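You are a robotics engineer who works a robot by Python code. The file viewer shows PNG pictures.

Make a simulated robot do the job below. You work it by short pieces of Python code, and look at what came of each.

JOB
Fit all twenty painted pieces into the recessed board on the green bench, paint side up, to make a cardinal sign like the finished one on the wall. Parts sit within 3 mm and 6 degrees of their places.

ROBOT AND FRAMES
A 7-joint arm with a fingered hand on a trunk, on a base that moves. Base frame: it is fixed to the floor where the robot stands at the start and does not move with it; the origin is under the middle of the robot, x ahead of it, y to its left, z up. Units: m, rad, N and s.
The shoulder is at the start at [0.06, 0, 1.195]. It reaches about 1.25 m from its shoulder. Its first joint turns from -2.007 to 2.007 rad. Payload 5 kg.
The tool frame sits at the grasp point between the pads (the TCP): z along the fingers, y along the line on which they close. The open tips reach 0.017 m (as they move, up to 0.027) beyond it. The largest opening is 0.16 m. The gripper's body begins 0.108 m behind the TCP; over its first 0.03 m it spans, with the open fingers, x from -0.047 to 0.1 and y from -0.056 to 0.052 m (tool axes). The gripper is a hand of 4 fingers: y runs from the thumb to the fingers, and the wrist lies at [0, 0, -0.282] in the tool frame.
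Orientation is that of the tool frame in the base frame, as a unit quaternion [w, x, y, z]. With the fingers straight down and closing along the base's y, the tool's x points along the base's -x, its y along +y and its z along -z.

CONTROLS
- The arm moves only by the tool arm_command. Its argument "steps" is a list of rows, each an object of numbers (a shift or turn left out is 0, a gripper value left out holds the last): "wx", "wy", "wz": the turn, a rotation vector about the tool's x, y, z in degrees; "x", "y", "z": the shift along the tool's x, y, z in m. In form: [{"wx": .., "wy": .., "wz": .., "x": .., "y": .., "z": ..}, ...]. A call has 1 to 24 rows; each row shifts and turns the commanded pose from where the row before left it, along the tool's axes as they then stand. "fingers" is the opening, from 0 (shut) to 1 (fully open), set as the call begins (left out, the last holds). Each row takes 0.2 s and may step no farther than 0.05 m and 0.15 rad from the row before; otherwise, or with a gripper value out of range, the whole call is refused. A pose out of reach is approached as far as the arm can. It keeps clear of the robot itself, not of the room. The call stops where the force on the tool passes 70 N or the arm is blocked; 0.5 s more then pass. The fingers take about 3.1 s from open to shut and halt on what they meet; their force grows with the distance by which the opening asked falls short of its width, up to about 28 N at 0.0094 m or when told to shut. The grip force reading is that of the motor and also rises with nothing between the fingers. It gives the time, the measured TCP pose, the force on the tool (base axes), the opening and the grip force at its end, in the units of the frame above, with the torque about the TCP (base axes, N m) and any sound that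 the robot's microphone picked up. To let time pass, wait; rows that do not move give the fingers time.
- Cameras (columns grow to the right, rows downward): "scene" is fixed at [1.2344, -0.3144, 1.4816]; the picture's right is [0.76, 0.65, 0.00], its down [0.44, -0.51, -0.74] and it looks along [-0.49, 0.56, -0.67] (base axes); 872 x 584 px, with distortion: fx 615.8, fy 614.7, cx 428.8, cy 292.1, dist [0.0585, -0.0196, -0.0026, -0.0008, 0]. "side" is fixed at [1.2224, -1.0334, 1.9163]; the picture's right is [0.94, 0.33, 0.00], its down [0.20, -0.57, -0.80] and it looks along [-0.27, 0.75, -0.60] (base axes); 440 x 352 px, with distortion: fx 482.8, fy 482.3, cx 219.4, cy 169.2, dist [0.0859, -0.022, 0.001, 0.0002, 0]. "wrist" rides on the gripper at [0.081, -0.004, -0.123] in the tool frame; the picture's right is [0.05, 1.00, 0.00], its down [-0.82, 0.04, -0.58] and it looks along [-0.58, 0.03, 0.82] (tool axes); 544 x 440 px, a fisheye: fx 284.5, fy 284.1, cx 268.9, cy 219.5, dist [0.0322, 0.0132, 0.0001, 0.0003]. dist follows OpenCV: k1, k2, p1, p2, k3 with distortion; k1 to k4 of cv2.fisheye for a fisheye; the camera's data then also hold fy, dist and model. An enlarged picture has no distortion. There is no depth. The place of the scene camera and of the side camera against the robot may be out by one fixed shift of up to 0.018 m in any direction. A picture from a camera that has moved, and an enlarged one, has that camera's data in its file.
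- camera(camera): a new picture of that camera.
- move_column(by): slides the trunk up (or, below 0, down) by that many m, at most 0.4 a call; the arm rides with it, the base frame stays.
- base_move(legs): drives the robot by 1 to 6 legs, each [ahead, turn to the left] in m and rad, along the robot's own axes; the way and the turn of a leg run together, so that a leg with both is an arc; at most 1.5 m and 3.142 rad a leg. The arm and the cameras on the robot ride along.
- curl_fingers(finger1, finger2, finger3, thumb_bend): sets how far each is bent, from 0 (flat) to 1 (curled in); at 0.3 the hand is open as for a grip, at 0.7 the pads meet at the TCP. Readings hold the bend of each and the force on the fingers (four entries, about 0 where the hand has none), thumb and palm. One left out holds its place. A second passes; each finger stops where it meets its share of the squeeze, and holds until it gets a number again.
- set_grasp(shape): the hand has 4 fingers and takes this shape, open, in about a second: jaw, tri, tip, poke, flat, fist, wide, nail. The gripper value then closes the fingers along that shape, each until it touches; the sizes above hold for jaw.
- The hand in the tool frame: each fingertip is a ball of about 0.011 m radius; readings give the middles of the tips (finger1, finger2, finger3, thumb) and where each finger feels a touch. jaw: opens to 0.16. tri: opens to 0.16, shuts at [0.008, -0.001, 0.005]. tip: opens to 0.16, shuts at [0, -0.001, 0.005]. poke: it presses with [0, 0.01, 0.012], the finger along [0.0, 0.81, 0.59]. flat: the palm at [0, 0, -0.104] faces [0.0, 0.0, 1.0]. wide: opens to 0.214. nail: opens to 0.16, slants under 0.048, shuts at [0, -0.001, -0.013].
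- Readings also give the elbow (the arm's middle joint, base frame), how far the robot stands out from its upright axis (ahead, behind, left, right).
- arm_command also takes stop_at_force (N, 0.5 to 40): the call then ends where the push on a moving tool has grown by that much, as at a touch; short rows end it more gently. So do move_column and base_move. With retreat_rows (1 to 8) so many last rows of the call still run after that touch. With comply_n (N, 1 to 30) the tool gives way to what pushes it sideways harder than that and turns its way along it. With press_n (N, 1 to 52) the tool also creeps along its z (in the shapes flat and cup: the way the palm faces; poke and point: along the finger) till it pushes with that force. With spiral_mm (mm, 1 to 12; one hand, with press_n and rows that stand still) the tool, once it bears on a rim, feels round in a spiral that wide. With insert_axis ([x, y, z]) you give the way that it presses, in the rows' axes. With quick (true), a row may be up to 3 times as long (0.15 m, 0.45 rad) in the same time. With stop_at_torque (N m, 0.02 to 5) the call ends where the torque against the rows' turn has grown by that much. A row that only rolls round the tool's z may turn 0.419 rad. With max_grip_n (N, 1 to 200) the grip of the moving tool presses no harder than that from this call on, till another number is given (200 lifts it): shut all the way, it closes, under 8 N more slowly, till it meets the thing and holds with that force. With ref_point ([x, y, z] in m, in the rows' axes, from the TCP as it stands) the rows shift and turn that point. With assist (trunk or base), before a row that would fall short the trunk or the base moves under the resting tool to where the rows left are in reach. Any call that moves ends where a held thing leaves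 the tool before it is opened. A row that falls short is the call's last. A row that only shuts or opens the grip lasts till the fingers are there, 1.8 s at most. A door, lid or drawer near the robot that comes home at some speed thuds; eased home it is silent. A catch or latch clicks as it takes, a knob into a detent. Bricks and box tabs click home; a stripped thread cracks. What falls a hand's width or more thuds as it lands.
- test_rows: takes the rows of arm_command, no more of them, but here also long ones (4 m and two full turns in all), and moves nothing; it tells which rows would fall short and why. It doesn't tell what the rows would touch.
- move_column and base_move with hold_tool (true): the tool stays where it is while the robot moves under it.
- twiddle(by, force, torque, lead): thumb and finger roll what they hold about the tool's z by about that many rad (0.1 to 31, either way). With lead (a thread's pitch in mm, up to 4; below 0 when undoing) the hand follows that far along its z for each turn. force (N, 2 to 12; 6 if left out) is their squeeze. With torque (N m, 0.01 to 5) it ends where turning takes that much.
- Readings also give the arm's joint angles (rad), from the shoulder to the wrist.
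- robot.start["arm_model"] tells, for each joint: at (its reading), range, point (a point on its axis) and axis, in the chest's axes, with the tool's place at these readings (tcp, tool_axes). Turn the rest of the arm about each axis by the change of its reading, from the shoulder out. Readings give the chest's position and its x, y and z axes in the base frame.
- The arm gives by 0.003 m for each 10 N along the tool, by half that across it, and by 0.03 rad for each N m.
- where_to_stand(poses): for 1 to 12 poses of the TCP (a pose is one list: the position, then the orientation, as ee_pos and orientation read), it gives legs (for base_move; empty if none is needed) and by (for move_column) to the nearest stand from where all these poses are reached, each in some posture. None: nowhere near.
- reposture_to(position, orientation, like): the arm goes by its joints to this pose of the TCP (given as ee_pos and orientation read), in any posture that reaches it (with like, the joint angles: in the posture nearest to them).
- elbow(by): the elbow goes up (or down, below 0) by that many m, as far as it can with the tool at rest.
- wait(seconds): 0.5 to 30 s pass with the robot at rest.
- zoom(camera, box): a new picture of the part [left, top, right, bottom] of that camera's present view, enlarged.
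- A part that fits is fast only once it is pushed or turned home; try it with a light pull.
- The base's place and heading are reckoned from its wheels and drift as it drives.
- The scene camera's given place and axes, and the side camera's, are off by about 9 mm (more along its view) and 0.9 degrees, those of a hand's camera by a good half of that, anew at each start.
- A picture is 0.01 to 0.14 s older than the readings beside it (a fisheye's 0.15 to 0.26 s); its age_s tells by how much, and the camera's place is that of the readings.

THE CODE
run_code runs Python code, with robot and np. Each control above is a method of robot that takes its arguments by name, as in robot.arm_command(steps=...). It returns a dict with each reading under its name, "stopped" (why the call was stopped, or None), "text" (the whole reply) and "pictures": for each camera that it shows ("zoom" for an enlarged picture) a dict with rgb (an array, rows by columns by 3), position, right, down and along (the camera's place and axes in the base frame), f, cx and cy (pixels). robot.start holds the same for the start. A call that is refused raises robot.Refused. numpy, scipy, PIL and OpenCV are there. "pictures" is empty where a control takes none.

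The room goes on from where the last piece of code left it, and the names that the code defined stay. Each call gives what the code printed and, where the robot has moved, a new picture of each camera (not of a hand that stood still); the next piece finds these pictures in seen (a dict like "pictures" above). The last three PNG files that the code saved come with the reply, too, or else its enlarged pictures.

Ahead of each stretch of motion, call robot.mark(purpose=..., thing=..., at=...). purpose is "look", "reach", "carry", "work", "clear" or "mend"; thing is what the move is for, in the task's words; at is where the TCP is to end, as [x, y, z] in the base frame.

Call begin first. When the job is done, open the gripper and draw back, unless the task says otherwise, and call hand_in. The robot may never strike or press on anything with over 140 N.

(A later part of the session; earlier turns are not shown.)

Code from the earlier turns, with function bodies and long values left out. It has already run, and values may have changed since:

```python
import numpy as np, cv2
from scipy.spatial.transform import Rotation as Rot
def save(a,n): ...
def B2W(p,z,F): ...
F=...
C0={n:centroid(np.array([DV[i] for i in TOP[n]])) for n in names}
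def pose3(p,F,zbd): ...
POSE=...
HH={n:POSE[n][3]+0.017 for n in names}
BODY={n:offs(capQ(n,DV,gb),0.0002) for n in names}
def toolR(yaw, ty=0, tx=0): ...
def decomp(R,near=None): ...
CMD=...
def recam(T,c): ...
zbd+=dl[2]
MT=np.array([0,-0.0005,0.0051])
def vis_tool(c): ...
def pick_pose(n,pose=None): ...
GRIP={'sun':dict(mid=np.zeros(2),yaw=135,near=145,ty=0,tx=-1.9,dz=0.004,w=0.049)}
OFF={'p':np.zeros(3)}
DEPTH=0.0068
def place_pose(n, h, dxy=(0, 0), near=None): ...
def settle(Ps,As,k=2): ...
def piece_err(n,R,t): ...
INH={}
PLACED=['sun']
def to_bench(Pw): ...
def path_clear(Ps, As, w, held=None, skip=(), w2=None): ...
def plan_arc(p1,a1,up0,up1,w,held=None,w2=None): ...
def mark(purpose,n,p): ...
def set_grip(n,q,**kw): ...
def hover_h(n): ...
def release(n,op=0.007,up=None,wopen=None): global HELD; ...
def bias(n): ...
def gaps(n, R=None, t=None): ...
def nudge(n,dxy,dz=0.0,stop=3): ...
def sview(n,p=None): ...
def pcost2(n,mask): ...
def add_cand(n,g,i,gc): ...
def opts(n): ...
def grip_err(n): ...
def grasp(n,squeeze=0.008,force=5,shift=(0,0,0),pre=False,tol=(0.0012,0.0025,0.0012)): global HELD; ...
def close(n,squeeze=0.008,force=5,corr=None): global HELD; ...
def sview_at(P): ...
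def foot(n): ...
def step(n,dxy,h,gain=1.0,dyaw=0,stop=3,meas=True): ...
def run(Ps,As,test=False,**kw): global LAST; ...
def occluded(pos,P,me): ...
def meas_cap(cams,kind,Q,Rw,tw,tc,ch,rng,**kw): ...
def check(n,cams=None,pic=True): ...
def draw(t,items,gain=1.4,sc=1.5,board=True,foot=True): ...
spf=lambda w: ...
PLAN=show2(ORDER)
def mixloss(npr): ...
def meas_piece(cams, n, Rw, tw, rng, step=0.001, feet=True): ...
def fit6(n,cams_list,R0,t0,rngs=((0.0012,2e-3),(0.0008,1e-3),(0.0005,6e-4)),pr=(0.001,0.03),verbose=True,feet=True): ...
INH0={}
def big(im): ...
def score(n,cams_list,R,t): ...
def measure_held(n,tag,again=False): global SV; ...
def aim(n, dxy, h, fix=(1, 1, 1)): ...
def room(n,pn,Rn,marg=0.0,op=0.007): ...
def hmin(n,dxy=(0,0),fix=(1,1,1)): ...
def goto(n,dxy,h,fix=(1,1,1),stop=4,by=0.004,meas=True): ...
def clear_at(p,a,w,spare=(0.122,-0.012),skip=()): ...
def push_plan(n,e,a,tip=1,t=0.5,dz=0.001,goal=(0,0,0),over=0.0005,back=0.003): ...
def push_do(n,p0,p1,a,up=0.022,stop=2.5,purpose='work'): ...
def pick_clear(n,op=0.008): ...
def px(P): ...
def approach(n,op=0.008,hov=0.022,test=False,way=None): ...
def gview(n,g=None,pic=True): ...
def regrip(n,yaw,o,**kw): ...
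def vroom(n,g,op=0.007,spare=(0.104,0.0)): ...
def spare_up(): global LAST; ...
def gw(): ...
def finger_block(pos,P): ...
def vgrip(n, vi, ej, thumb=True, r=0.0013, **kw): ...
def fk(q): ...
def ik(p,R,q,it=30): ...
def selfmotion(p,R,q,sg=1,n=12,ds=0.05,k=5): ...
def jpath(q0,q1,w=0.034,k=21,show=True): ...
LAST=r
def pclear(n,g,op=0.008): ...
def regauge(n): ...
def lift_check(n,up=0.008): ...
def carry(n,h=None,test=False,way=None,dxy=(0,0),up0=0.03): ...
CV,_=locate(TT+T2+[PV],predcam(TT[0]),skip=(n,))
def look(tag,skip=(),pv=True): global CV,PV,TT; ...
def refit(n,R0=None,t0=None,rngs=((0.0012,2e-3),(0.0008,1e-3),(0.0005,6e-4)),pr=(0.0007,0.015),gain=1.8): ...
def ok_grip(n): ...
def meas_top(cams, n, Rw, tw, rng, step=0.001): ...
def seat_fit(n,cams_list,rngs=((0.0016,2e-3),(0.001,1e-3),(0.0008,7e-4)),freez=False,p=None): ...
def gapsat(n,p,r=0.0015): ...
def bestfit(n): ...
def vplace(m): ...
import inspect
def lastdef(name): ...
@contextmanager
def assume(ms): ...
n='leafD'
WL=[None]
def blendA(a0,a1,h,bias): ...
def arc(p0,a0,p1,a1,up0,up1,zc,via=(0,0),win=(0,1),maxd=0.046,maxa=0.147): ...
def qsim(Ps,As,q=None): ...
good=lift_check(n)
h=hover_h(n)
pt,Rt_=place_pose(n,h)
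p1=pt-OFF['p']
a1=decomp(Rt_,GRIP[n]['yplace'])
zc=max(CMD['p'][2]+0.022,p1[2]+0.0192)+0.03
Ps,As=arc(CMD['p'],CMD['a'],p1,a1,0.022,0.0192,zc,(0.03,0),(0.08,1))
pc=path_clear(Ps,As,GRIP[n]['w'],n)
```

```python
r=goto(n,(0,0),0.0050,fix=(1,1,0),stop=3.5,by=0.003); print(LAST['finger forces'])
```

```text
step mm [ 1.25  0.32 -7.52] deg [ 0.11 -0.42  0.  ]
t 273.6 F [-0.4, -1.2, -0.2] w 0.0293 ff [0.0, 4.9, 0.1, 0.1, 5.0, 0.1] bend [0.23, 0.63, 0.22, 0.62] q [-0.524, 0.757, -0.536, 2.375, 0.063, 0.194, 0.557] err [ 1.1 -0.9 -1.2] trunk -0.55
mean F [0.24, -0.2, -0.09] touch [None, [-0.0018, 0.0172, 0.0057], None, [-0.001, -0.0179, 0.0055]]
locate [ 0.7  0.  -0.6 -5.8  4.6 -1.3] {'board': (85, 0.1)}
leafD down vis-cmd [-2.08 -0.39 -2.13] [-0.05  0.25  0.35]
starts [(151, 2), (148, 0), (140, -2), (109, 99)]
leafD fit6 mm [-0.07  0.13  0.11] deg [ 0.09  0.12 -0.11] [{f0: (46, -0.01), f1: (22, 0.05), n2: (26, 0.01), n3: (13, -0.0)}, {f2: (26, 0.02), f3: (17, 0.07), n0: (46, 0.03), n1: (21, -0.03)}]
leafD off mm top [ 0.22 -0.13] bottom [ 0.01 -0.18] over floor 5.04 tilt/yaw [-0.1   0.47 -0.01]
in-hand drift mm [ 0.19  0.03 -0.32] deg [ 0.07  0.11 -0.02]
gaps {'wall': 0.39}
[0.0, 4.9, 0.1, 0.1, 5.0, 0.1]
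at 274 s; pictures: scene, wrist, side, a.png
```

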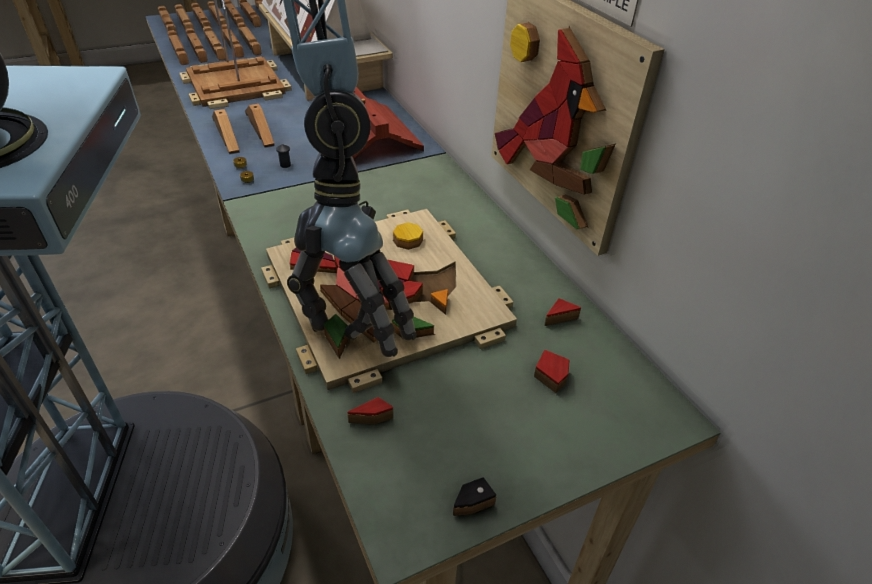

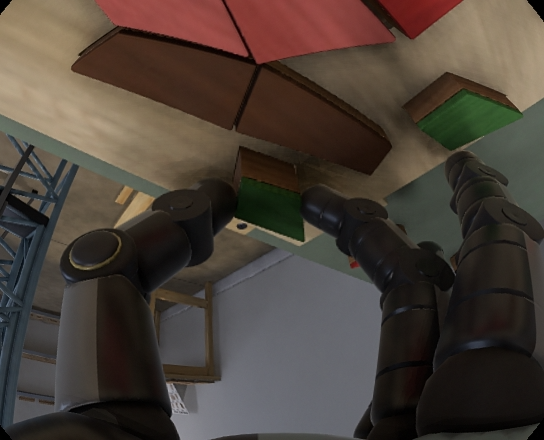

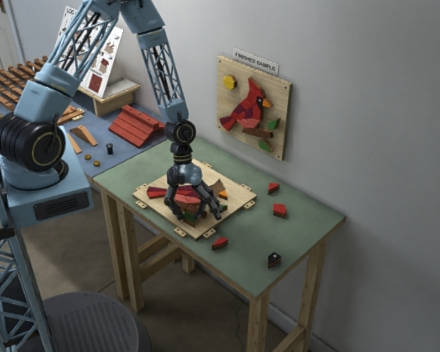

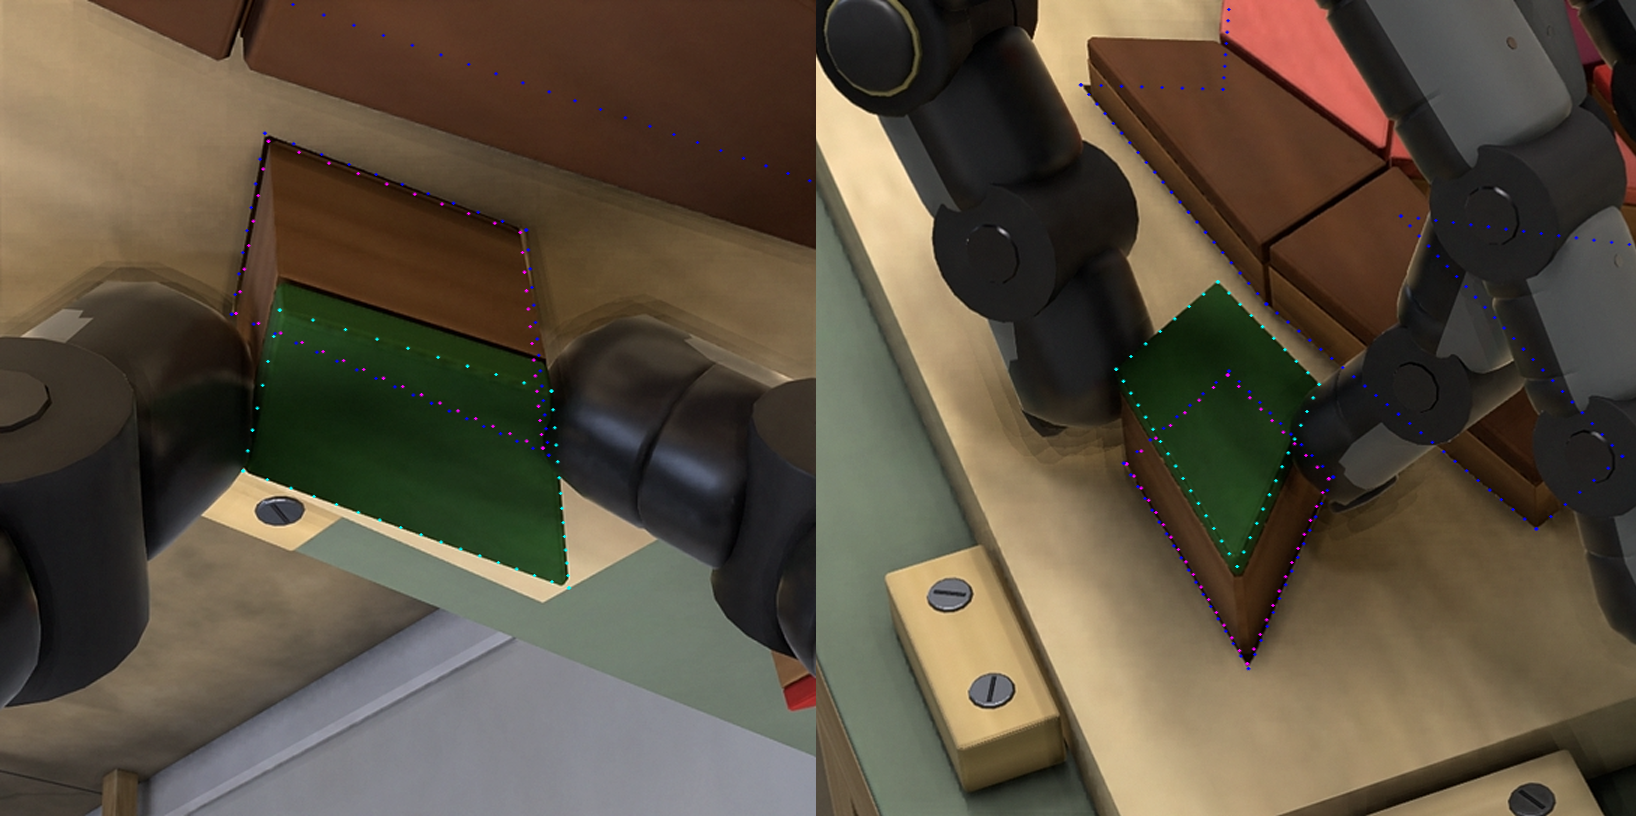

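```python
release(n,op=0.006); SV=sview_at(pose3(POSE[n],F,zbd)[1]); q=seat_fit(n,[recam([PV]+TT,CV),[SV]],freez=True)
n='head'; set_grip(n,PLAN[n]); GRIP[n]=regrip(n,99.1,-0.0045,dz=0.0035,tx=-3,ty=0); gview(n)
```

```text
t 275.6 F [0.3, 0.2, 0.2] w 0.0421 ff [0.0, 0.1, 0.0, 0.1, 0.1, 0.0] bend [0.02, 0.6, 0.01, 0.59] q [-0.548, 0.71, -0.569, 2.388, 0.049, 0.23, 0.552] err [ 0.  -1.7 -1.4] trunk -0.55
locate [ 0.3  0.1 -4.7 -3.6  3.   0.2] {'mask': (40, 0.3), 'board': (108, 0.08)}
leafD up vis-cmd [-2.06 -0.57 -6.61] [0.03 0.15 0.22]
leafD fit6 mm [ 0.23 -0.32  0.43] deg [-0.29  0.06  0.7 ] [{f0: (46, 0.01), f1: (38, 0.05), n2: (26, 0.0), n3: (21, 0.12)}, {f2: (25, 0.04), f3: (21, 0.01), n0: (46, 0.05), n1: (38, 0.01)}]
leafD off mm top [ 0.34 -0.2 ] bottom [ 0.37 -0.33] over floor 0.43 tilt/yaw [-0.29 -0.06  0.7 ]
leafD seated at [ 0.23 -0.24] 0.63
leafD at [ 0.5  -0.07] 0.7 z 0.66 [{0: (46, 0.0), 1: (37, 0.02), 3: (21, 0.01)}, {2: (25, -0.03), 3: (21, 0.04)}]
yaw 99.1 o -4.5 {'fa': 5.0, 'm1': 8.1, 'm2': 7.8, 'com': 5.5, 'w': 22.8} do -3.0 {'fa': 5.0, 'm1': 5.0, 'm2': 10.8, 'com': 8.5, 'w': 23.4, 'j1': 2.0, 'j2': 0.0}
do -1.5 {'fa': 5.0, 'm1': 6.6, 'm2': 9.3, 'com': 7.0, 'w': 23.1, 'j1': 2.0, 'j2': 0.0}
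do 0 {'fa': 5.0, 'm1': 8.1, 'm2': 7.8, 'com': 5.5, 'w': 22.8, 'j1': 2.0, 'j2': 0.0}
do 1.5 {'fa': 5.0, 'm1': 9.6, 'm2': 6.3, 'com': 4.0, 'w': 22.6, 'j1': 2.0, 'j2': 0.0}
do 3.0 {'fa': 5.0, 'm1': 11.1, 'm2': 4.8, 'com': 2.5, 'w': 22.3, 'j1': 2.0, 'j2': 0.0}
tool x (shift +x) points along [-0.99 -0.16]  do+ along [-0.99 -0.16]
at 276 s; pictures: scene, wrist, side, a.png, g.png
```

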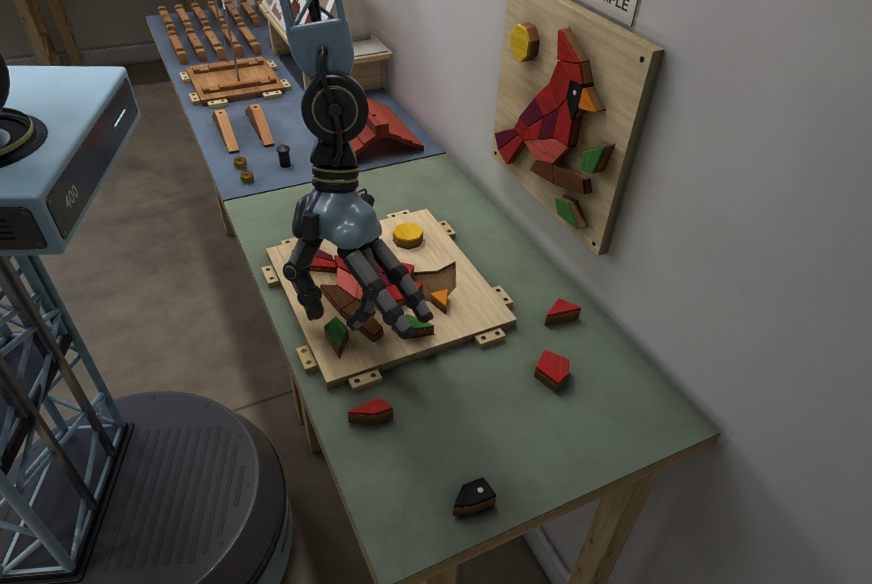

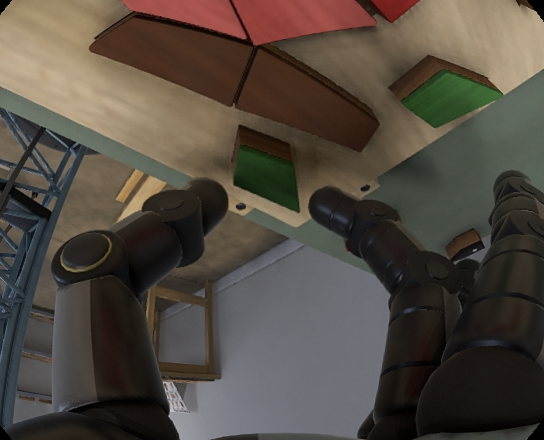

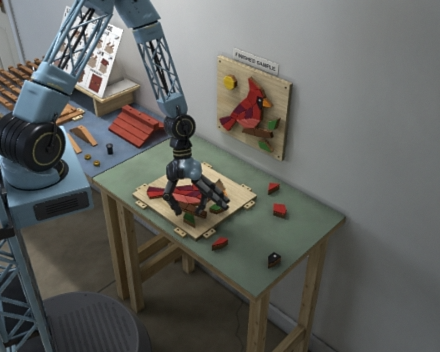

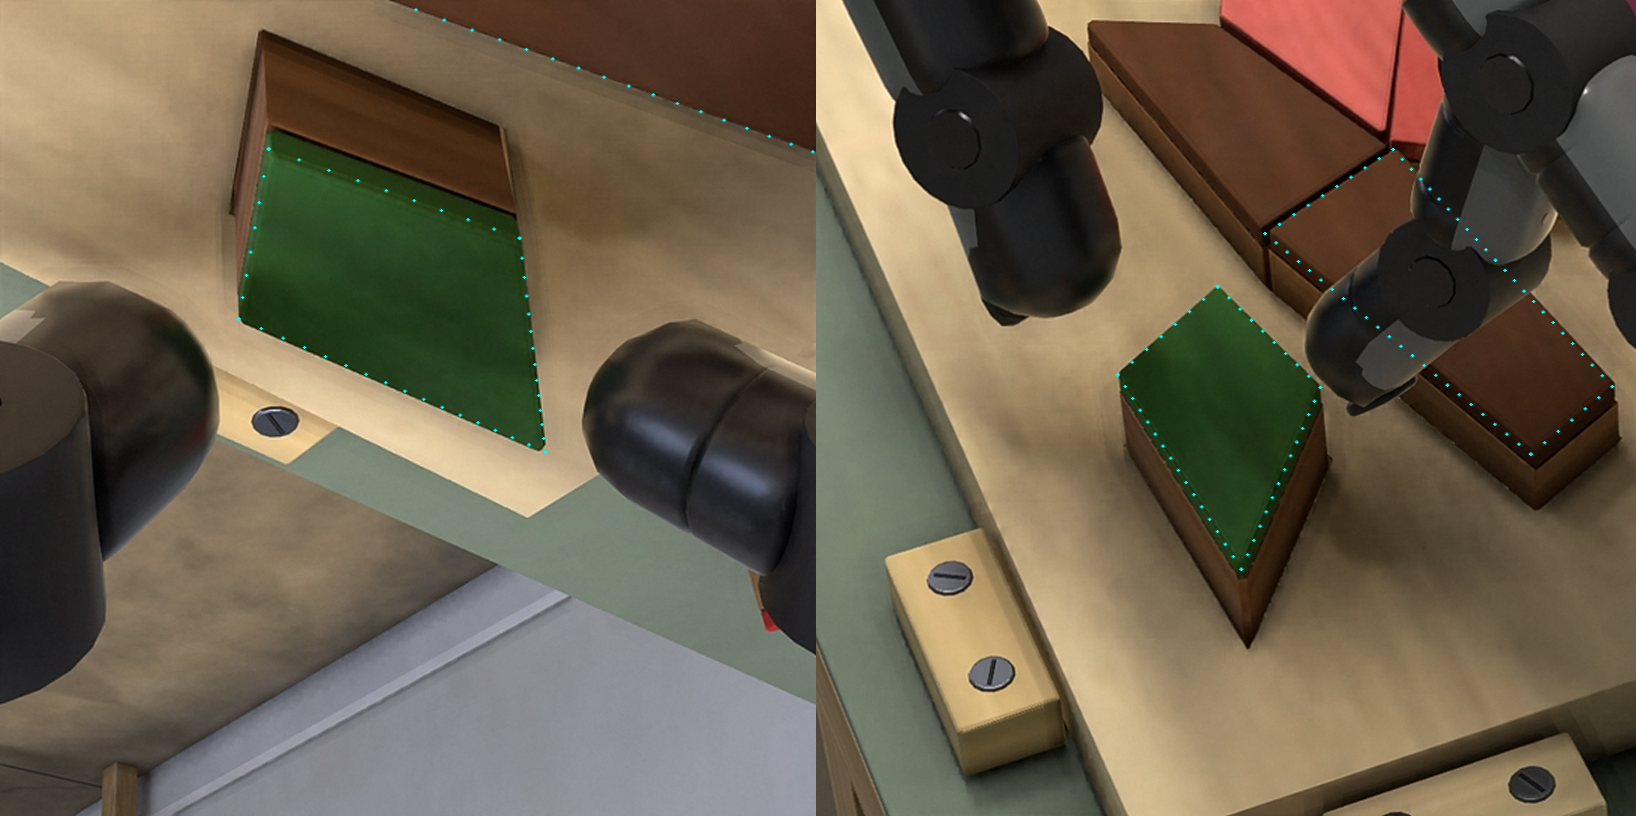

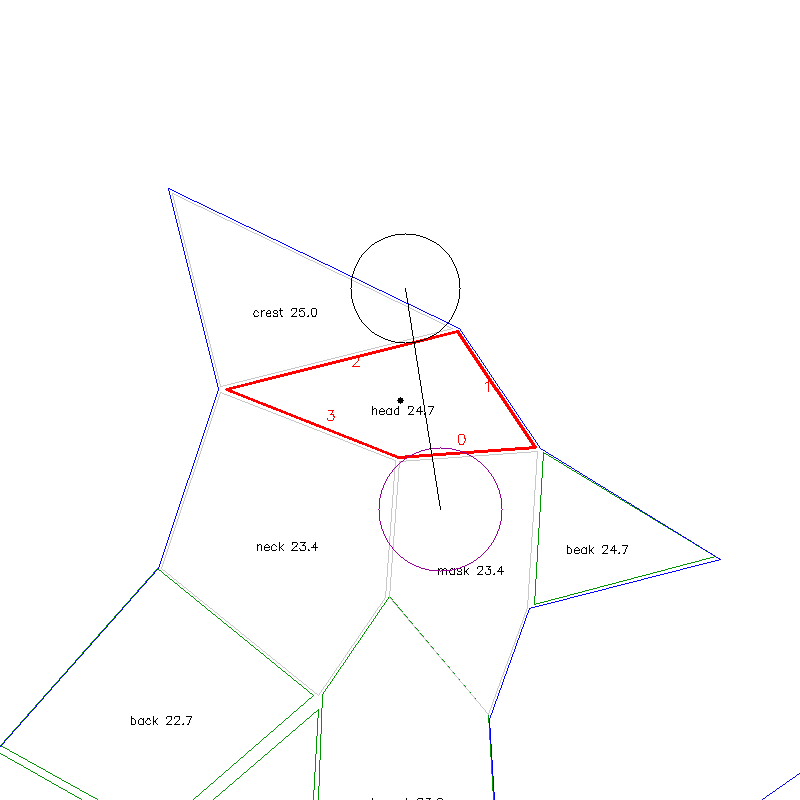

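```python
for m in ['crest','neck','mask']: set_grip(m,PLAN[m])
with assume(['head']):
    for ty in (-25,-27):
        g=vgrip('crest',0,1,True,ty=ty,dz=0.0025); print(g['tx']); pclear('crest',g); vroom('crest',g)
    for tx in (-1,1):
        g=vgrip('crest',0,1,True,ty=-25,dz=0.0032,tx=tx); pclear('crest',g); vroom('crest',g)
    g=vgrip('crest',0,1,True,ty=-25,dz=0.0025)
    print(BODY['crest']*1000, g['mid']*1000)
# joint best seats
from scipy.optimize import minimize
R4=['head','crest','neck','mask']
def allgaps(x):
    old={m:POSE[m].copy() for m in R4}; P0=list(PLACED); out={}
    for j,m in enumerate(R4): POSE[m]=np.r_[C0[m]+x[3*j:3*j+2]*0.001,x[3*j+2]*0.03,HH[m]-DEPTH]
    for j,m in enumerate(R4):
        for k,v in gapsat(m,x[3*j:3*j+3]*[0.001,0.001,0.03]).items(): out[m+'-'+k]=v
        PLACED.append(m)
    PLACED[:]=P0
    for m in R4: POSE[m]=old[m]
    return out
print({k:round(v*1000,2) for k,v in allgaps(np.zeros(12)).items()})
s=minimize(lambda x:np.log(np.sum(np.exp(-np.array(list(allgaps(x).values()))/0.00015))),np.zeros(12),method='BFGS',options=dict(maxiter=25,eps=0.02))
print((s.x.reshape(4,3)*[1,1,1.72]).round(2)); print({k:round(v*1000,2) for k,v in allgaps(s.x).items()})
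```

```text
yaw 64.2 w 30.1 com -3.7 edge margins 36.5 25.6 corner cone 39.9 50.4
-2.9313382507941923
pick -8 wall 7.8 {'static': 5.6, 'neck': -1.4} place {'board': (1.2, [-6, -35, 17]), 'head': (7.0, [0, -28, 4])}
yaw 64.2 w 30.1 com -3.7 edge margins 36.5 25.6 corner cone 39.9 50.4
-2.9313382507941923
pick -8 wall 13.5 {'static': 5.6, 'neck': -2.1} place {'board': (1.2, [-6, -35, 17]), 'head': (7.0, [0, -28, 4])}
yaw 64.2 w 30.1 com -3.7 edge margins 36.5 25.6 corner cone 39.9 50.4
pick -8 wall 8.9 {'static': 5.9, 'neck': -3.3} place {'board': (0.7, [-6, -31, 17]), 'head': (6.8, [0, -28, 4])}
yaw 64.2 w 30.1 com -3.7 edge margins 36.5 25.6 corner cone 39.9 50.4
pick -8 wall 11.0 {'static': 2.2, 'neck': -4.0} place {'board': (1.6, [-6, 29, 18]), 'head': (5.9, [0, -28, 4])}
yaw 64.2 w 30.1 com -3.7 edge margins 36.5 25.6 corner cone 39.9 50.4
[[-12.37670573 -16.80850217]
 [ 33.99117671  -5.15646276]
 [-21.9265941   21.82685854]] [-5.44966602 -2.84100816]
{'head-wall': np.float64(0.58), 'crest-wall': np.float64(0.58), 'crest-head': np.float64(0.88), 'neck-wall': np.float64(0.58), 'neck-back': np.float64(0.68), 'neck-breast': np.float64(0.62), 'neck-head': np.float64(0.88), 'neck-crest': np.float64(1.92), 'mask-wall': np.float64(0.58), 'mask-beak': np.float64(1.33), 'mask-breast': np.float64(-0.1), 'mask-head': np.float64(0.88), 'mask-neck': np.float64(0.88)}
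[[-0.62  0.38 -0.01]
 [-0.16  0.22 -0.02]
 [ 0.11  0.17 -0.02]
 [ 0.27  0.75 -0.01]]
{'head-wall': np.float64(0.87), 'crest-wall': np.float64(0.44), 'crest-head': np.float64(0.61), 'neck-wall': np.float64(0.63), 'neck-back': np.float64(0.87), 'neck-breast': np.float64(0.62), 'neck-head': np.float64(0.82), 'neck-crest': np.float64(1.96), 'mask-wall': np.float64(0.58), 'mask-beak': np.float64(1.1), 'mask-breast': np.float64(0.59), 'mask-head': np.float64(0.58), 'mask-neck': np.float64(1.0)}
at 276 s; pictures: none, as the robot has not moved
```

```python
n='head'
for ty,tx,dz in ((0,-3,0.0025),(-1,-4,0.0025),(-1,-5,0.0025),(-1,-4.5,0.003)):
    set_grip(n,PLAN[n]); g=regrip(n,279.1,0.0035,dz=dz,tx=tx,ty=ty); g['near']=2; g['yplace']=-80.9; print(ty,tx,dz,end=' '); pclear(n,g); vroom(n,g,spare=(0.1006,0.002))
GRIP[n]=g; pt,at=pick_pose(n); OFF['p']=np.array([-0.002,0,-0.0018]); WL[0]=None
Ps,As=plan_arc(pt-OFF['p']+[0,0,0.022],at,0,0.008,g['w']+0.008,w2=LAST['grip_width']); Q=qsim(Ps,As); print(Q.round(2))
R=toolR(-80.9,g['ty'],g['tx']); pp=B2W(C0[n]+g['mid'],zbd-DEPTH+HH[n]-0.003+0.013,F)-R@MT
P2,A2=arc(pt,at,pp,[-80.9,g['ty'],g['tx']],0.03,0.019,pt[2]+0.07); Q2=qsim(P2,A2,Q[-1]); print(Q2.round(2)[::3],Q2[-1].round(2))
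```

```text
yaw 279.1 o 3.5 {'fa': 5.0, 'm1': 6.8, 'm2': 9.1, 'com': 4.5, 'w': 22.6} 0 -3 0.0025 pick 2 wall 260.8 {} place {'board': (0.0, [-6, -31, 17]), 'breast': (3.9, [-30, 101, 2]), 'leafU': (4.2, [30, 101, 2]), 'belly1': (1.1, [-30, 101, 2]), 'wingP2': (-0.2, [-30, 101, 2])}
yaw 279.1 o 3.5 {'fa': 5.0, 'm1': 6.8, 'm2': 9.1, 'com': 4.5, 'w': 22.6} -1 -4 0.0025 pick 2 wall 263.4 {} place {'board': (0.6, [-6, -31, 17]), 'breast': (2.6, [-30, 101, 2]), 'leafU': (1.9, [30, 101, 2]), 'belly1': (-0.2, [-30, 101, 2])}
yaw 279.1 o 3.5 {'fa': 5.0, 'm1': 6.8, 'm2': 9.1, 'com': 4.5, 'w': 22.6} -1 -5 0.0025 pick 2 wall 263.5 {'static': 5.6} place {'board': (1.1, [-6, -31, 17]), 'breast': (0.9, [-30, 101, 2]), 'leafU': (0.1, [30, 101, 2])}
yaw 279.1 o 3.5 {'fa': 5.0, 'm1': 6.8, 'm2': 9.1, 'com': 4.5, 'w': 22.6} -1 -4.5 0.003 pick 2 wall 263.4 {'static': 5.4} place {'board': (1.4, [-6, -31, 17]), 'breast': (2.3, [-30, 101, 2]), 'leafU': (1.5, [30, 101, 2]), 'belly1': (-0.6, [-30, 101, 2])}
path rows 8 clear low 11.8 wall 248.9 ((0, 0), 0)
[[-0.48  0.67 -0.55  2.38  0.07  0.26  0.54]
 [-0.34  0.63 -0.5   2.35  0.11  0.28  0.51]
 [-0.17  0.61 -0.43  2.32  0.17  0.28  0.48]
 [-0.01  0.61 -0.36  2.29  0.23  0.28  0.45]
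 [ 0.12  0.62 -0.28  2.26  0.3   0.26  0.42]
 [ 0.21  0.63 -0.23  2.25  0.35  0.23  0.41]
 [ 0.25  0.65 -0.2   2.24  0.38  0.21  0.41]
 [ 0.26  0.66 -0.19  2.24  0.38  0.2   0.4 ]]
[[ 0.27  0.67 -0.17  2.24  0.38  0.17  0.4 ]
 [-0.03  0.63 -0.38  2.23  0.51  0.32  0.76]
 [-0.35  0.69 -0.57  2.15  0.63  0.47  1.26]
 [-0.57  0.8  -0.69  2.03  0.74  0.63  1.76]
 [-0.62  0.89 -0.71  1.97  0.83  0.67  2.  ]] [-0.61  0.89 -0.7   1.97  0.84  0.67  1.99]
at 276 s; pictures: none, as the robot has not moved
```

```python
look('rest'); print(OFF['p'])
set_grip(n,PLAN[n]); g=regrip(n,279.1,0.0032,dz=0.0027,tx=-5,ty=-0.7); g['near']=2; g['yplace']=-80.9; GRIP[n]=g
OFF['p']=np.array([-0.002,0,-0.0018])
if approach(n,test=True): approach(n); pclear(n,g)
```

```text
locate [ 0.2 -0.3 -5.  -3.6  3.   0.2] {'mask': (40, 0.32), 'board': (106, 0.09)}
rest vis-cmd [-2.06 -0.57 -6.61] [0.03 0.15 0.22]
[-0.00205751 -0.00057108 -0.0066051 ]
yaw 279.1 o 3.2 {'fa': 5.0, 'm1': 6.5, 'm2': 9.4, 'com': 4.2, 'w': 22.6} path rows 8 clear low 11.7 wall 248.9 ((0, 0), 0)
8 every row is in reach

path rows 8 clear low 11.7 wall 248.9 ((0, 0), 0)
t 278.1 F [0.3, 0.8, 0.1] w 0.0311 ff [0.0, 0.0, 0.0, 0.0, 0.1, 0.0] bend [0.01, 0.63, 0.04, 0.62] q [0.134, 0.679, -0.319, 2.243, 0.689, 0.223, 0.127] err [ 0.3 -0.5 -0.5] trunk -0.55
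locate [ 0.5 -0.2 -0.5 -3.6 -0.5 -2.9] {'mask': (40, 0.36), 'board': (62, 0.08)}
head hover vis-cmd [-1.65 -0.56 -2.02] [-0.15  0.18 -0.1 ]
head moved mm [0.03 0.3  0.55] deg -0.07 edges [[15, 15, 28, 21]] res 0.09
pick 2 wall 262.7 {} place
at 278 s; pictures: scene, wrist, side, a.png
```

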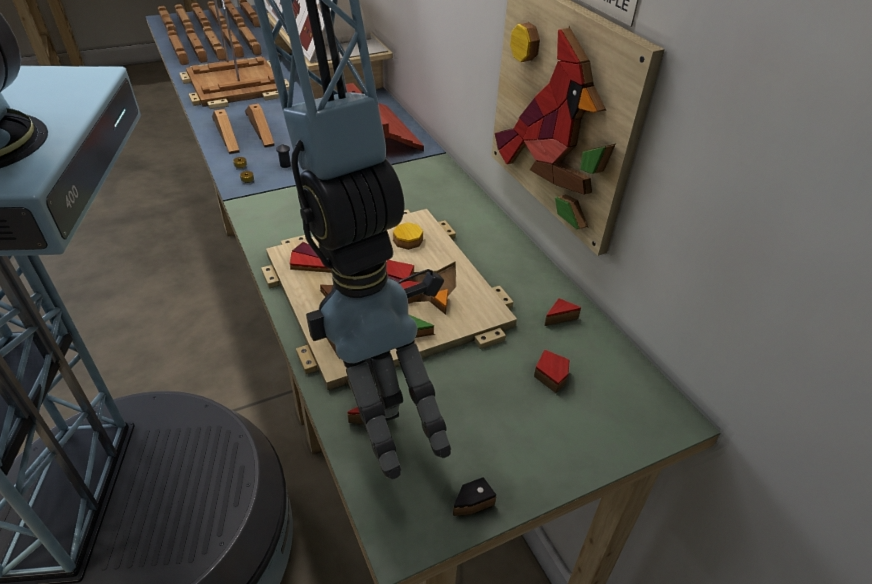

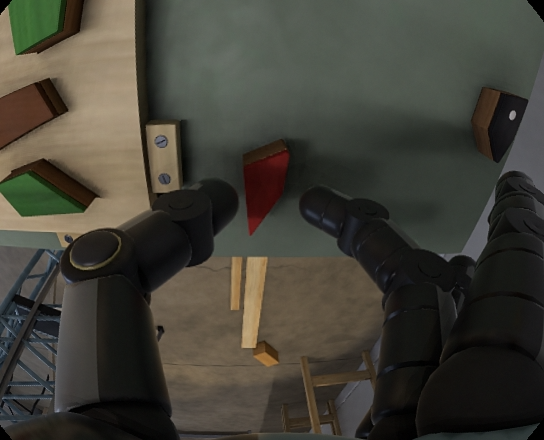

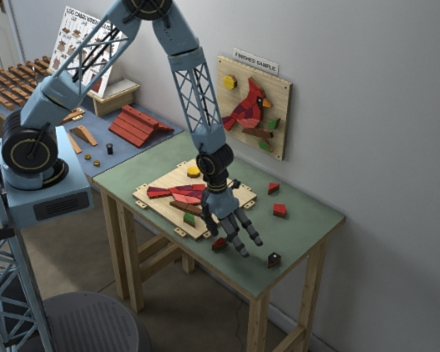

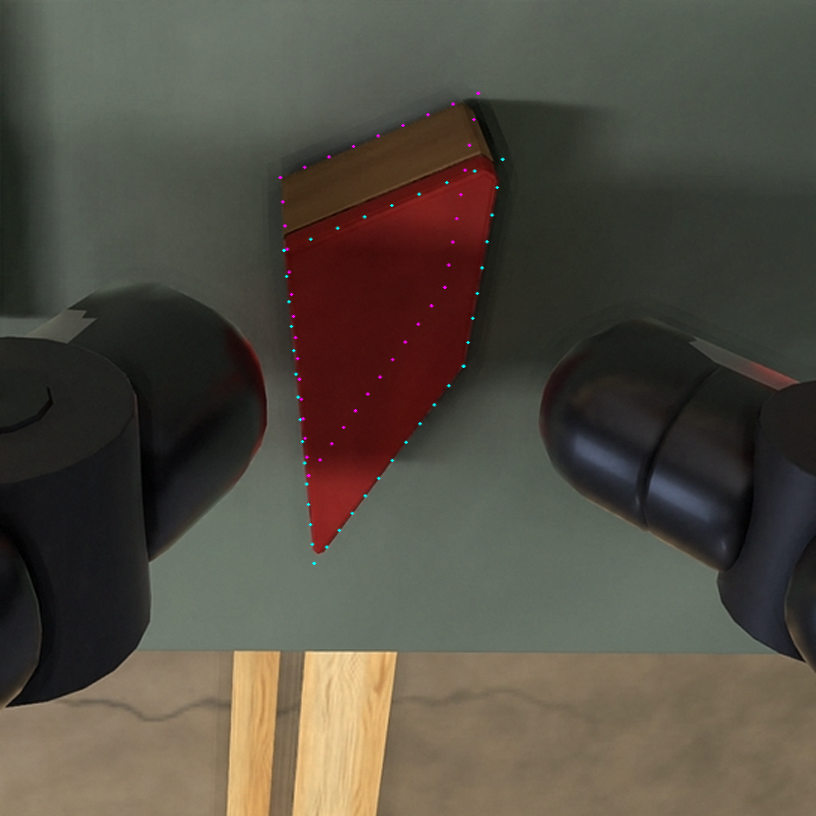

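```python
ok=grasp(n,pre=True,tol=(0.002,0.0025,0.0012)); print(ok, ok and ok_grip(n))
```

```text
step mm [ -0.2   0.8 -21.2]
t 279.6 F [-0.3, 0.4, -0.6] w 0.0311 ff [0.0, 0.0, 0.0, 0.1, 0.1, 0.0] bend [0.01, 0.63, 0.03, 0.62] q [0.19, 0.716, -0.258, 2.236, 0.709, 0.182, 0.101] err [ 0.8 -1.7 -1.3] trunk -0.55
locate [ 0.1 -0.3 -0.4 -1.2  4.5 -4.5] {'mask': (39, 0.43), 'board': (57, 0.1)}
head around vis-cmd [-2.39 -0.98 -2.29] [-0.24  0.16  0.21]
head moved mm [ 0.03 -0.12 -0.31] deg 0.03 edges [[15, 15, 28, 21]] res 0.14
grip error mm (x side, y along pinch, z down) [-0.55 -0.58 -0.04] deg [-0.12 -0.02  0.32]
t 281.1 F [-1.0, 0.5, -0.1] w 0.0189 ff [0.0, 4.0, 0.1, 0.0, 4.0, 0.0] bend [0.16, 0.65, 0.17, 0.65] q [0.19, 0.716, -0.258, 2.236, 0.709, 0.183, 0.101] err [ 0.8 -1.7 -1.2] trunk -0.55
bend [0.16, 0.65, 0.17, 0.65] [[0.0302, 0.1083, -0.0026], [-0.0002, 0.0198, 0.0062], [-0.0299, 0.1074, -0.0018], [-0.0004, -0.0223, 0.0034]] [None, [0.0008, 0.0105, 0.005], None, [0.0009, -0.0111, 0.0045]]
locate [ 0.8  0.1  0.2 -0.8  4.4 -4.2] {'mask': (39, 0.49), 'board': (63, 0.09)}
head grip vis-cmd [-2.43 -0.88 -1.99] [-0.23  0.14  0.22]
head moved mm [ 0.21 -0.03  0.  ] deg -0.27 edges [[10, 15, 21, 21]] res 0.13
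head fit6 mm [-0.02 -0.1  -0.08] deg [-0.21  0.03 -0.01] [{f0: (12, 0.03), f2: (33, 0.0), f3: (31, 0.01), n1: (22, 0.05), b1: (22, -0.08)}]
balls in piece frame mm [[5.8, -19.1, -1.7], [-1.2, 22.5, -2.3]]
grip error mm (x side, y along pinch, z down) [-0.43 -0.88 -0.33] deg [ 0.17 -0.04  0.32]
True True
at 281 s; pictures: scene, wrist, side, a.png
```

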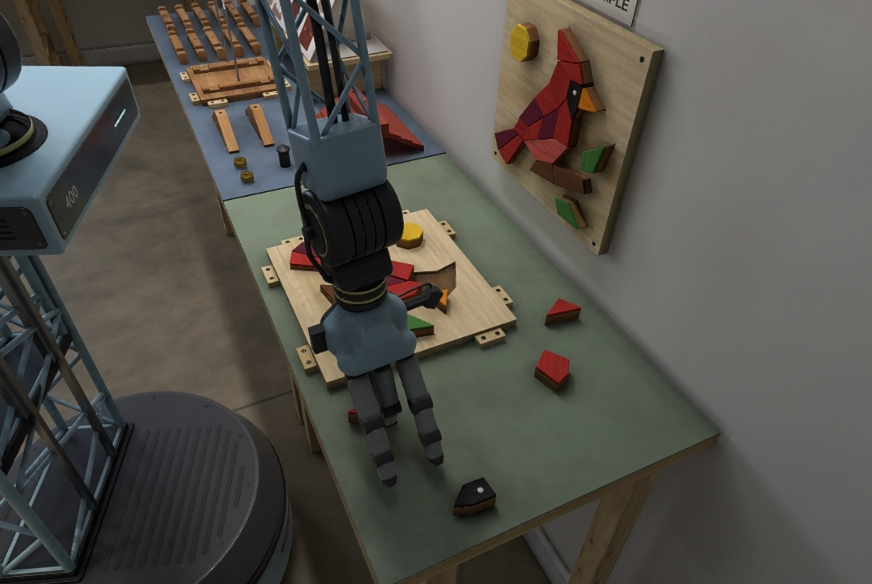

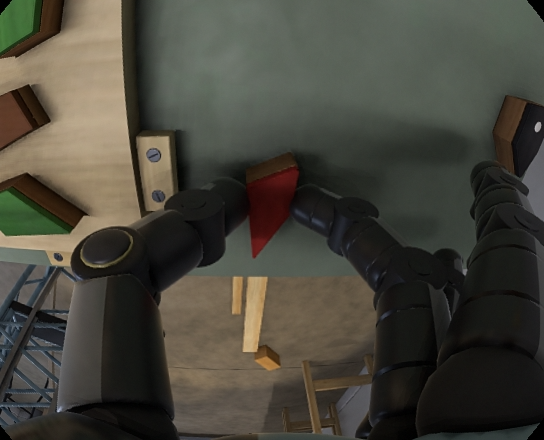

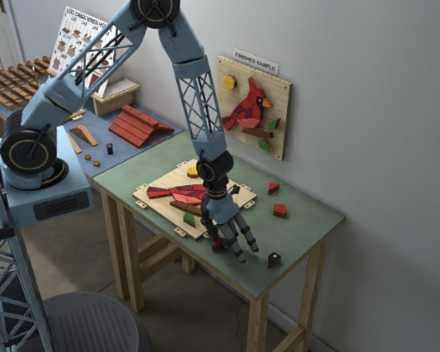

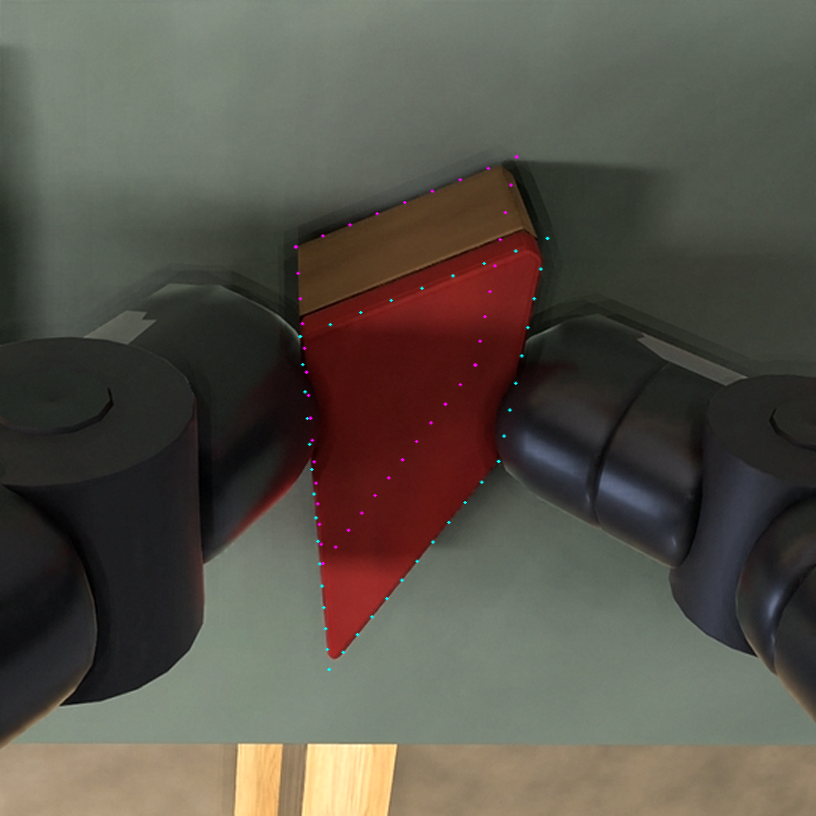

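```python
INH0[n]=INH[n]; OFF['p']=np.array([-0.0016,0,-0.0018]); d=(-0.0008,-0.0006)
if carry(n,h=0.013,test=True,dxy=d): carry(n,h=0.013,dxy=d); print(LAST['finger forces']); hmin(n,(0,-0.0003))
```

```text
path rows 16 clear low 10.0 wall 82.3 ((0, 0), 0)
16 every row is in reach

path rows 16 clear low 10.0 wall 82.3 ((0, 0), 0)
t 284.9 F [-0.1, -0.7, -0.4] w 0.0184 ff [0.0, 3.9, 0.0, 0.0, 3.9, 0.1] bend [0.22, 0.66, 0.22, 0.65] q [-0.689, 0.953, -0.812, 1.967, 0.948, 0.744, 1.918] err [ 1.  -0.1 -0.6] trunk -0.55
locate [ 1.   0.5  0.2 -5.5  2.1 -0.9] {'board': (149, 0.1)}
head over vis-cmd [-0.88 -0.05 -1.44] [-0.05  0.03 -0.34]
starts [(67, 4), (66, -4), (60, 0), (21, 99)]
head fit6 mm [ 0.21 -0.11 -0.04] deg [ 0.42  0.98 -0.24] [{f0: (13, -0.01), f2: (30, -0.01), f3: (31, -0.01), n1: (5, -0.08), b1: (22, 0.04)}, {f2: (17, 0.14), n0: (10, -0.03), b0: (8, 0.18), b1: (14, -0.06)}]
head off mm top [ 1.06 -0.08] bottom [0.67 0.06] over floor 12.15 tilt/yaw [ 0.34  0.92 -0.22]
in-hand drift mm [ 1.19 -0.19  1.22] deg [ 0.82 -0.83  0.11]
gaps {'wall': -0.04, 'beak': 2.1}
[0.0, 3.9, 0.0, 0.0, 3.9, 0.1]
hand touches at foot height {'board': (-0.1, [-6, -30, 17])}
at 285 s; pictures: scene, wrist, side, a.png
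```

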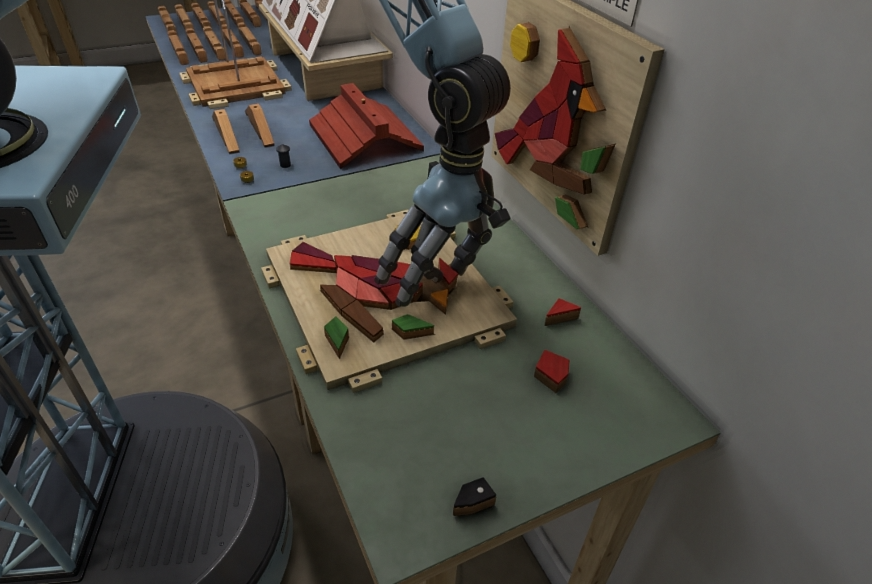

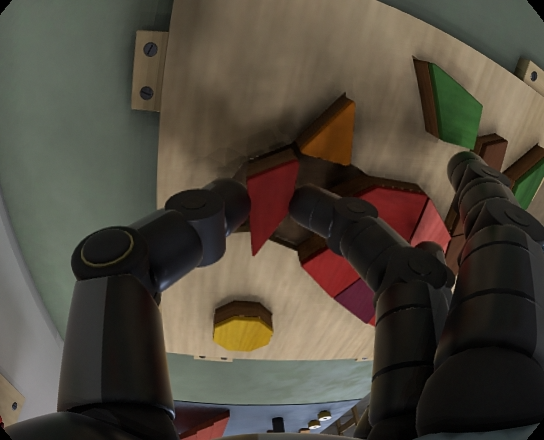

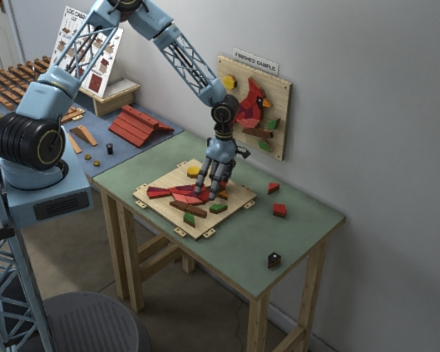

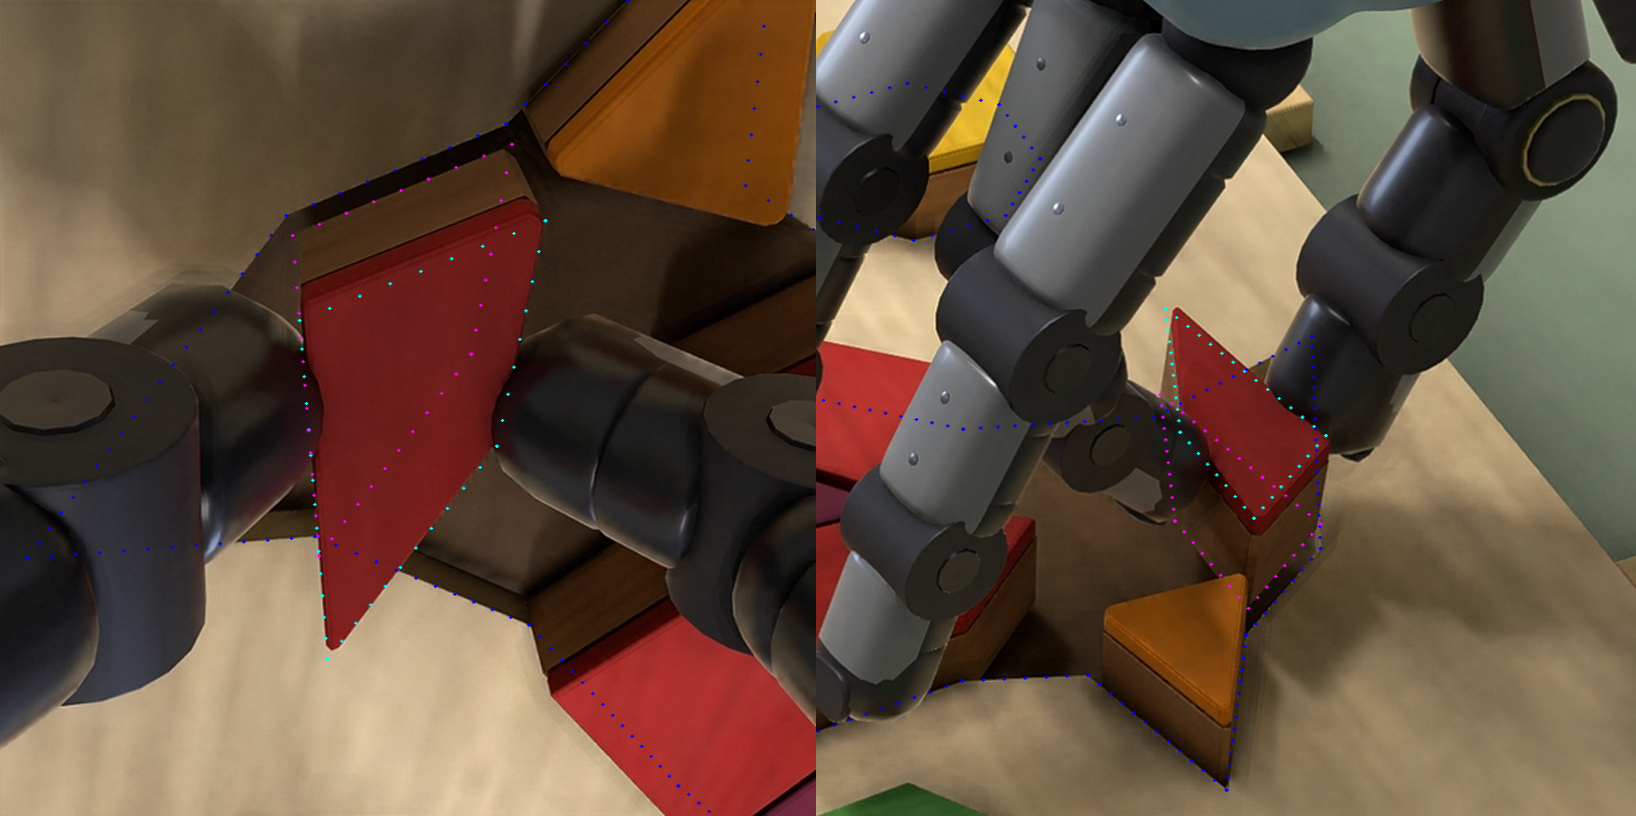

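```python
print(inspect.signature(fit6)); pv,Rv=vis_tool(CV); cl=[recam([PV]+TT,CV),[SV]]; res=[]
for dx in (0.0015,0.003):
  for rot in (-4,0,4):
    Rh=Rot.from_rotvec([0,np.radians(rot),0]).as_matrix()@INH0[n][0]; th=INH0[n][1]+[dx,0,0.001]
    Rp,tp=fit6(n,cl,Rv@Rh,pv+Rv@th,rngs=((0.0015,2e-3),(0.001,1e-3),(0.0006,6e-4)),pr=(0.002,0.06)); piece_err(n,Rp,tp); res.append((Rp,tp))
```

```text
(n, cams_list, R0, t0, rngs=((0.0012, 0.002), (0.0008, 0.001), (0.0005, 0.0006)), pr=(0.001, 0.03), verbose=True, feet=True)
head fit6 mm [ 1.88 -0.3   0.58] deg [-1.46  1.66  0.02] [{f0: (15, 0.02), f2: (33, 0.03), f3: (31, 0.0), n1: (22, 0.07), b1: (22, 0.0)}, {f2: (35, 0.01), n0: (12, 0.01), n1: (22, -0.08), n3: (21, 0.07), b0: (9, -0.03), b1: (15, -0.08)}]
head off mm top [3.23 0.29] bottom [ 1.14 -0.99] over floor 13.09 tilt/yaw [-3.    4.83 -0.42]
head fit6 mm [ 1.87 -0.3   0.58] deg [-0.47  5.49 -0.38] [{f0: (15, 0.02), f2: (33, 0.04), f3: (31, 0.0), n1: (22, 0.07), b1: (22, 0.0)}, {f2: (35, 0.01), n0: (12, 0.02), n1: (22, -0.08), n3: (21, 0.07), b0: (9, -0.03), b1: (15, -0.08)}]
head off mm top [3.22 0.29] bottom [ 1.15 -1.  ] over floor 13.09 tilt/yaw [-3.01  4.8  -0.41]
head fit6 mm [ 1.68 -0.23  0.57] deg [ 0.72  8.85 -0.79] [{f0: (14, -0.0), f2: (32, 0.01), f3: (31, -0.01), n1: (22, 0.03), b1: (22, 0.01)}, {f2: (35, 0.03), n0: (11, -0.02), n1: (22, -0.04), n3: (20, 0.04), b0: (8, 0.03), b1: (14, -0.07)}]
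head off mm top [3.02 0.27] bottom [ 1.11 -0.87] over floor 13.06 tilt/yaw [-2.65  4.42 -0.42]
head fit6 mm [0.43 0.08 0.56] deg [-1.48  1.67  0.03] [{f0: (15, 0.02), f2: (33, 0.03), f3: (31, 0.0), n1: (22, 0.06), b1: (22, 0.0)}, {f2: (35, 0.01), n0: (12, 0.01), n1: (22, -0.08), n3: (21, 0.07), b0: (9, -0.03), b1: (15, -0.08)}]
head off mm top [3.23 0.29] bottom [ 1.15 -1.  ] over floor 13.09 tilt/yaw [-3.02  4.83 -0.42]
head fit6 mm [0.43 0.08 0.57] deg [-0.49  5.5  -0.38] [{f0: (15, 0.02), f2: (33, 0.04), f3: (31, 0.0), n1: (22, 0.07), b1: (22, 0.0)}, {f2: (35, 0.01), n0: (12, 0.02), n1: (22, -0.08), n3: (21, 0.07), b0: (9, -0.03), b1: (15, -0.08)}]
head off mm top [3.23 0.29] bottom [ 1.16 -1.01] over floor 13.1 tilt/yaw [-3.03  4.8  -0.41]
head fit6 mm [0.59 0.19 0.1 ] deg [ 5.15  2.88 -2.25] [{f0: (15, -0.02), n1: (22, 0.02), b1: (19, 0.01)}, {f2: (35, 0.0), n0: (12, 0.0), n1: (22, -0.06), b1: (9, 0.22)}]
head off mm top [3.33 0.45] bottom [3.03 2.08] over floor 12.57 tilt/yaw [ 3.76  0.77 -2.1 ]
at 285 s; pictures: none, as the robot has not moved
```

```python
Rp,tp=res[0]; INH[n]=(Rv.T@Rp,Rv.T@(tp-pv))
tips=np.array(LAST['fingertips']); B=(pv+tips[[1,3]]@Rv.T-tp)@Rp; print('balls in piece frame mm',(B*1000).round(1).tolist(), LAST['touch'] if 'touch' in LAST else None)
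it=[(n,Rp,tp)]; a=draw(recam([PV],CV)[0],it,sc=1.5,gain=1.8); b=draw(SV,it,sc=1.4,gain=1.8)[:816,200:1020]; save(np.hstack([a[:len(b)],b]),'a.png')
for fx in ((1,1,1),(1,1,0.5),(1,1,0)):
    print(aim(n,(0,-0.0003),0,fx)[1]); hmin(n,(0,-0.0003),fx)
```

```text
balls in piece frame mm [[2.8, -19.7, -2.0], [-4.5, 21.9, -1.3]] [None, [0.0017, 0.0105, 0.0058], None, [0.0009, -0.0113, 0.006]]
[-80.64763509  -6.2110664   -2.44655859]
hand touches at foot height {'board': (-0.1, [-6, -30, 17]), 'breast': (6.4, [-30, 101, 2]), 'belly1': (3.7, [-30, 101, 2]), 'wingP2': (5.0, [-30, 101, 2])}
[-80.64763509  -6.2110664   -3.53495582]
hand touches at foot height {'board': (0.4, [-6, -30, 17]), 'breast': (4.5, [-30, 101, 2]), 'belly1': (1.5, [-30, 101, 2]), 'wingP2': (3.1, [-30, 101, 2])}
[-80.64763509  -6.2110664   -4.62335304]
hand touches at foot height {'board': (1.0, [-6, -30, 17]), 'breast': (2.6, [-30, 101, 2]), 'belly1': (-0.7, [-30, 101, 2]), 'wingP2': (1.3, [-30, 101, 2])}
at 285 s; pictures: a.png
```

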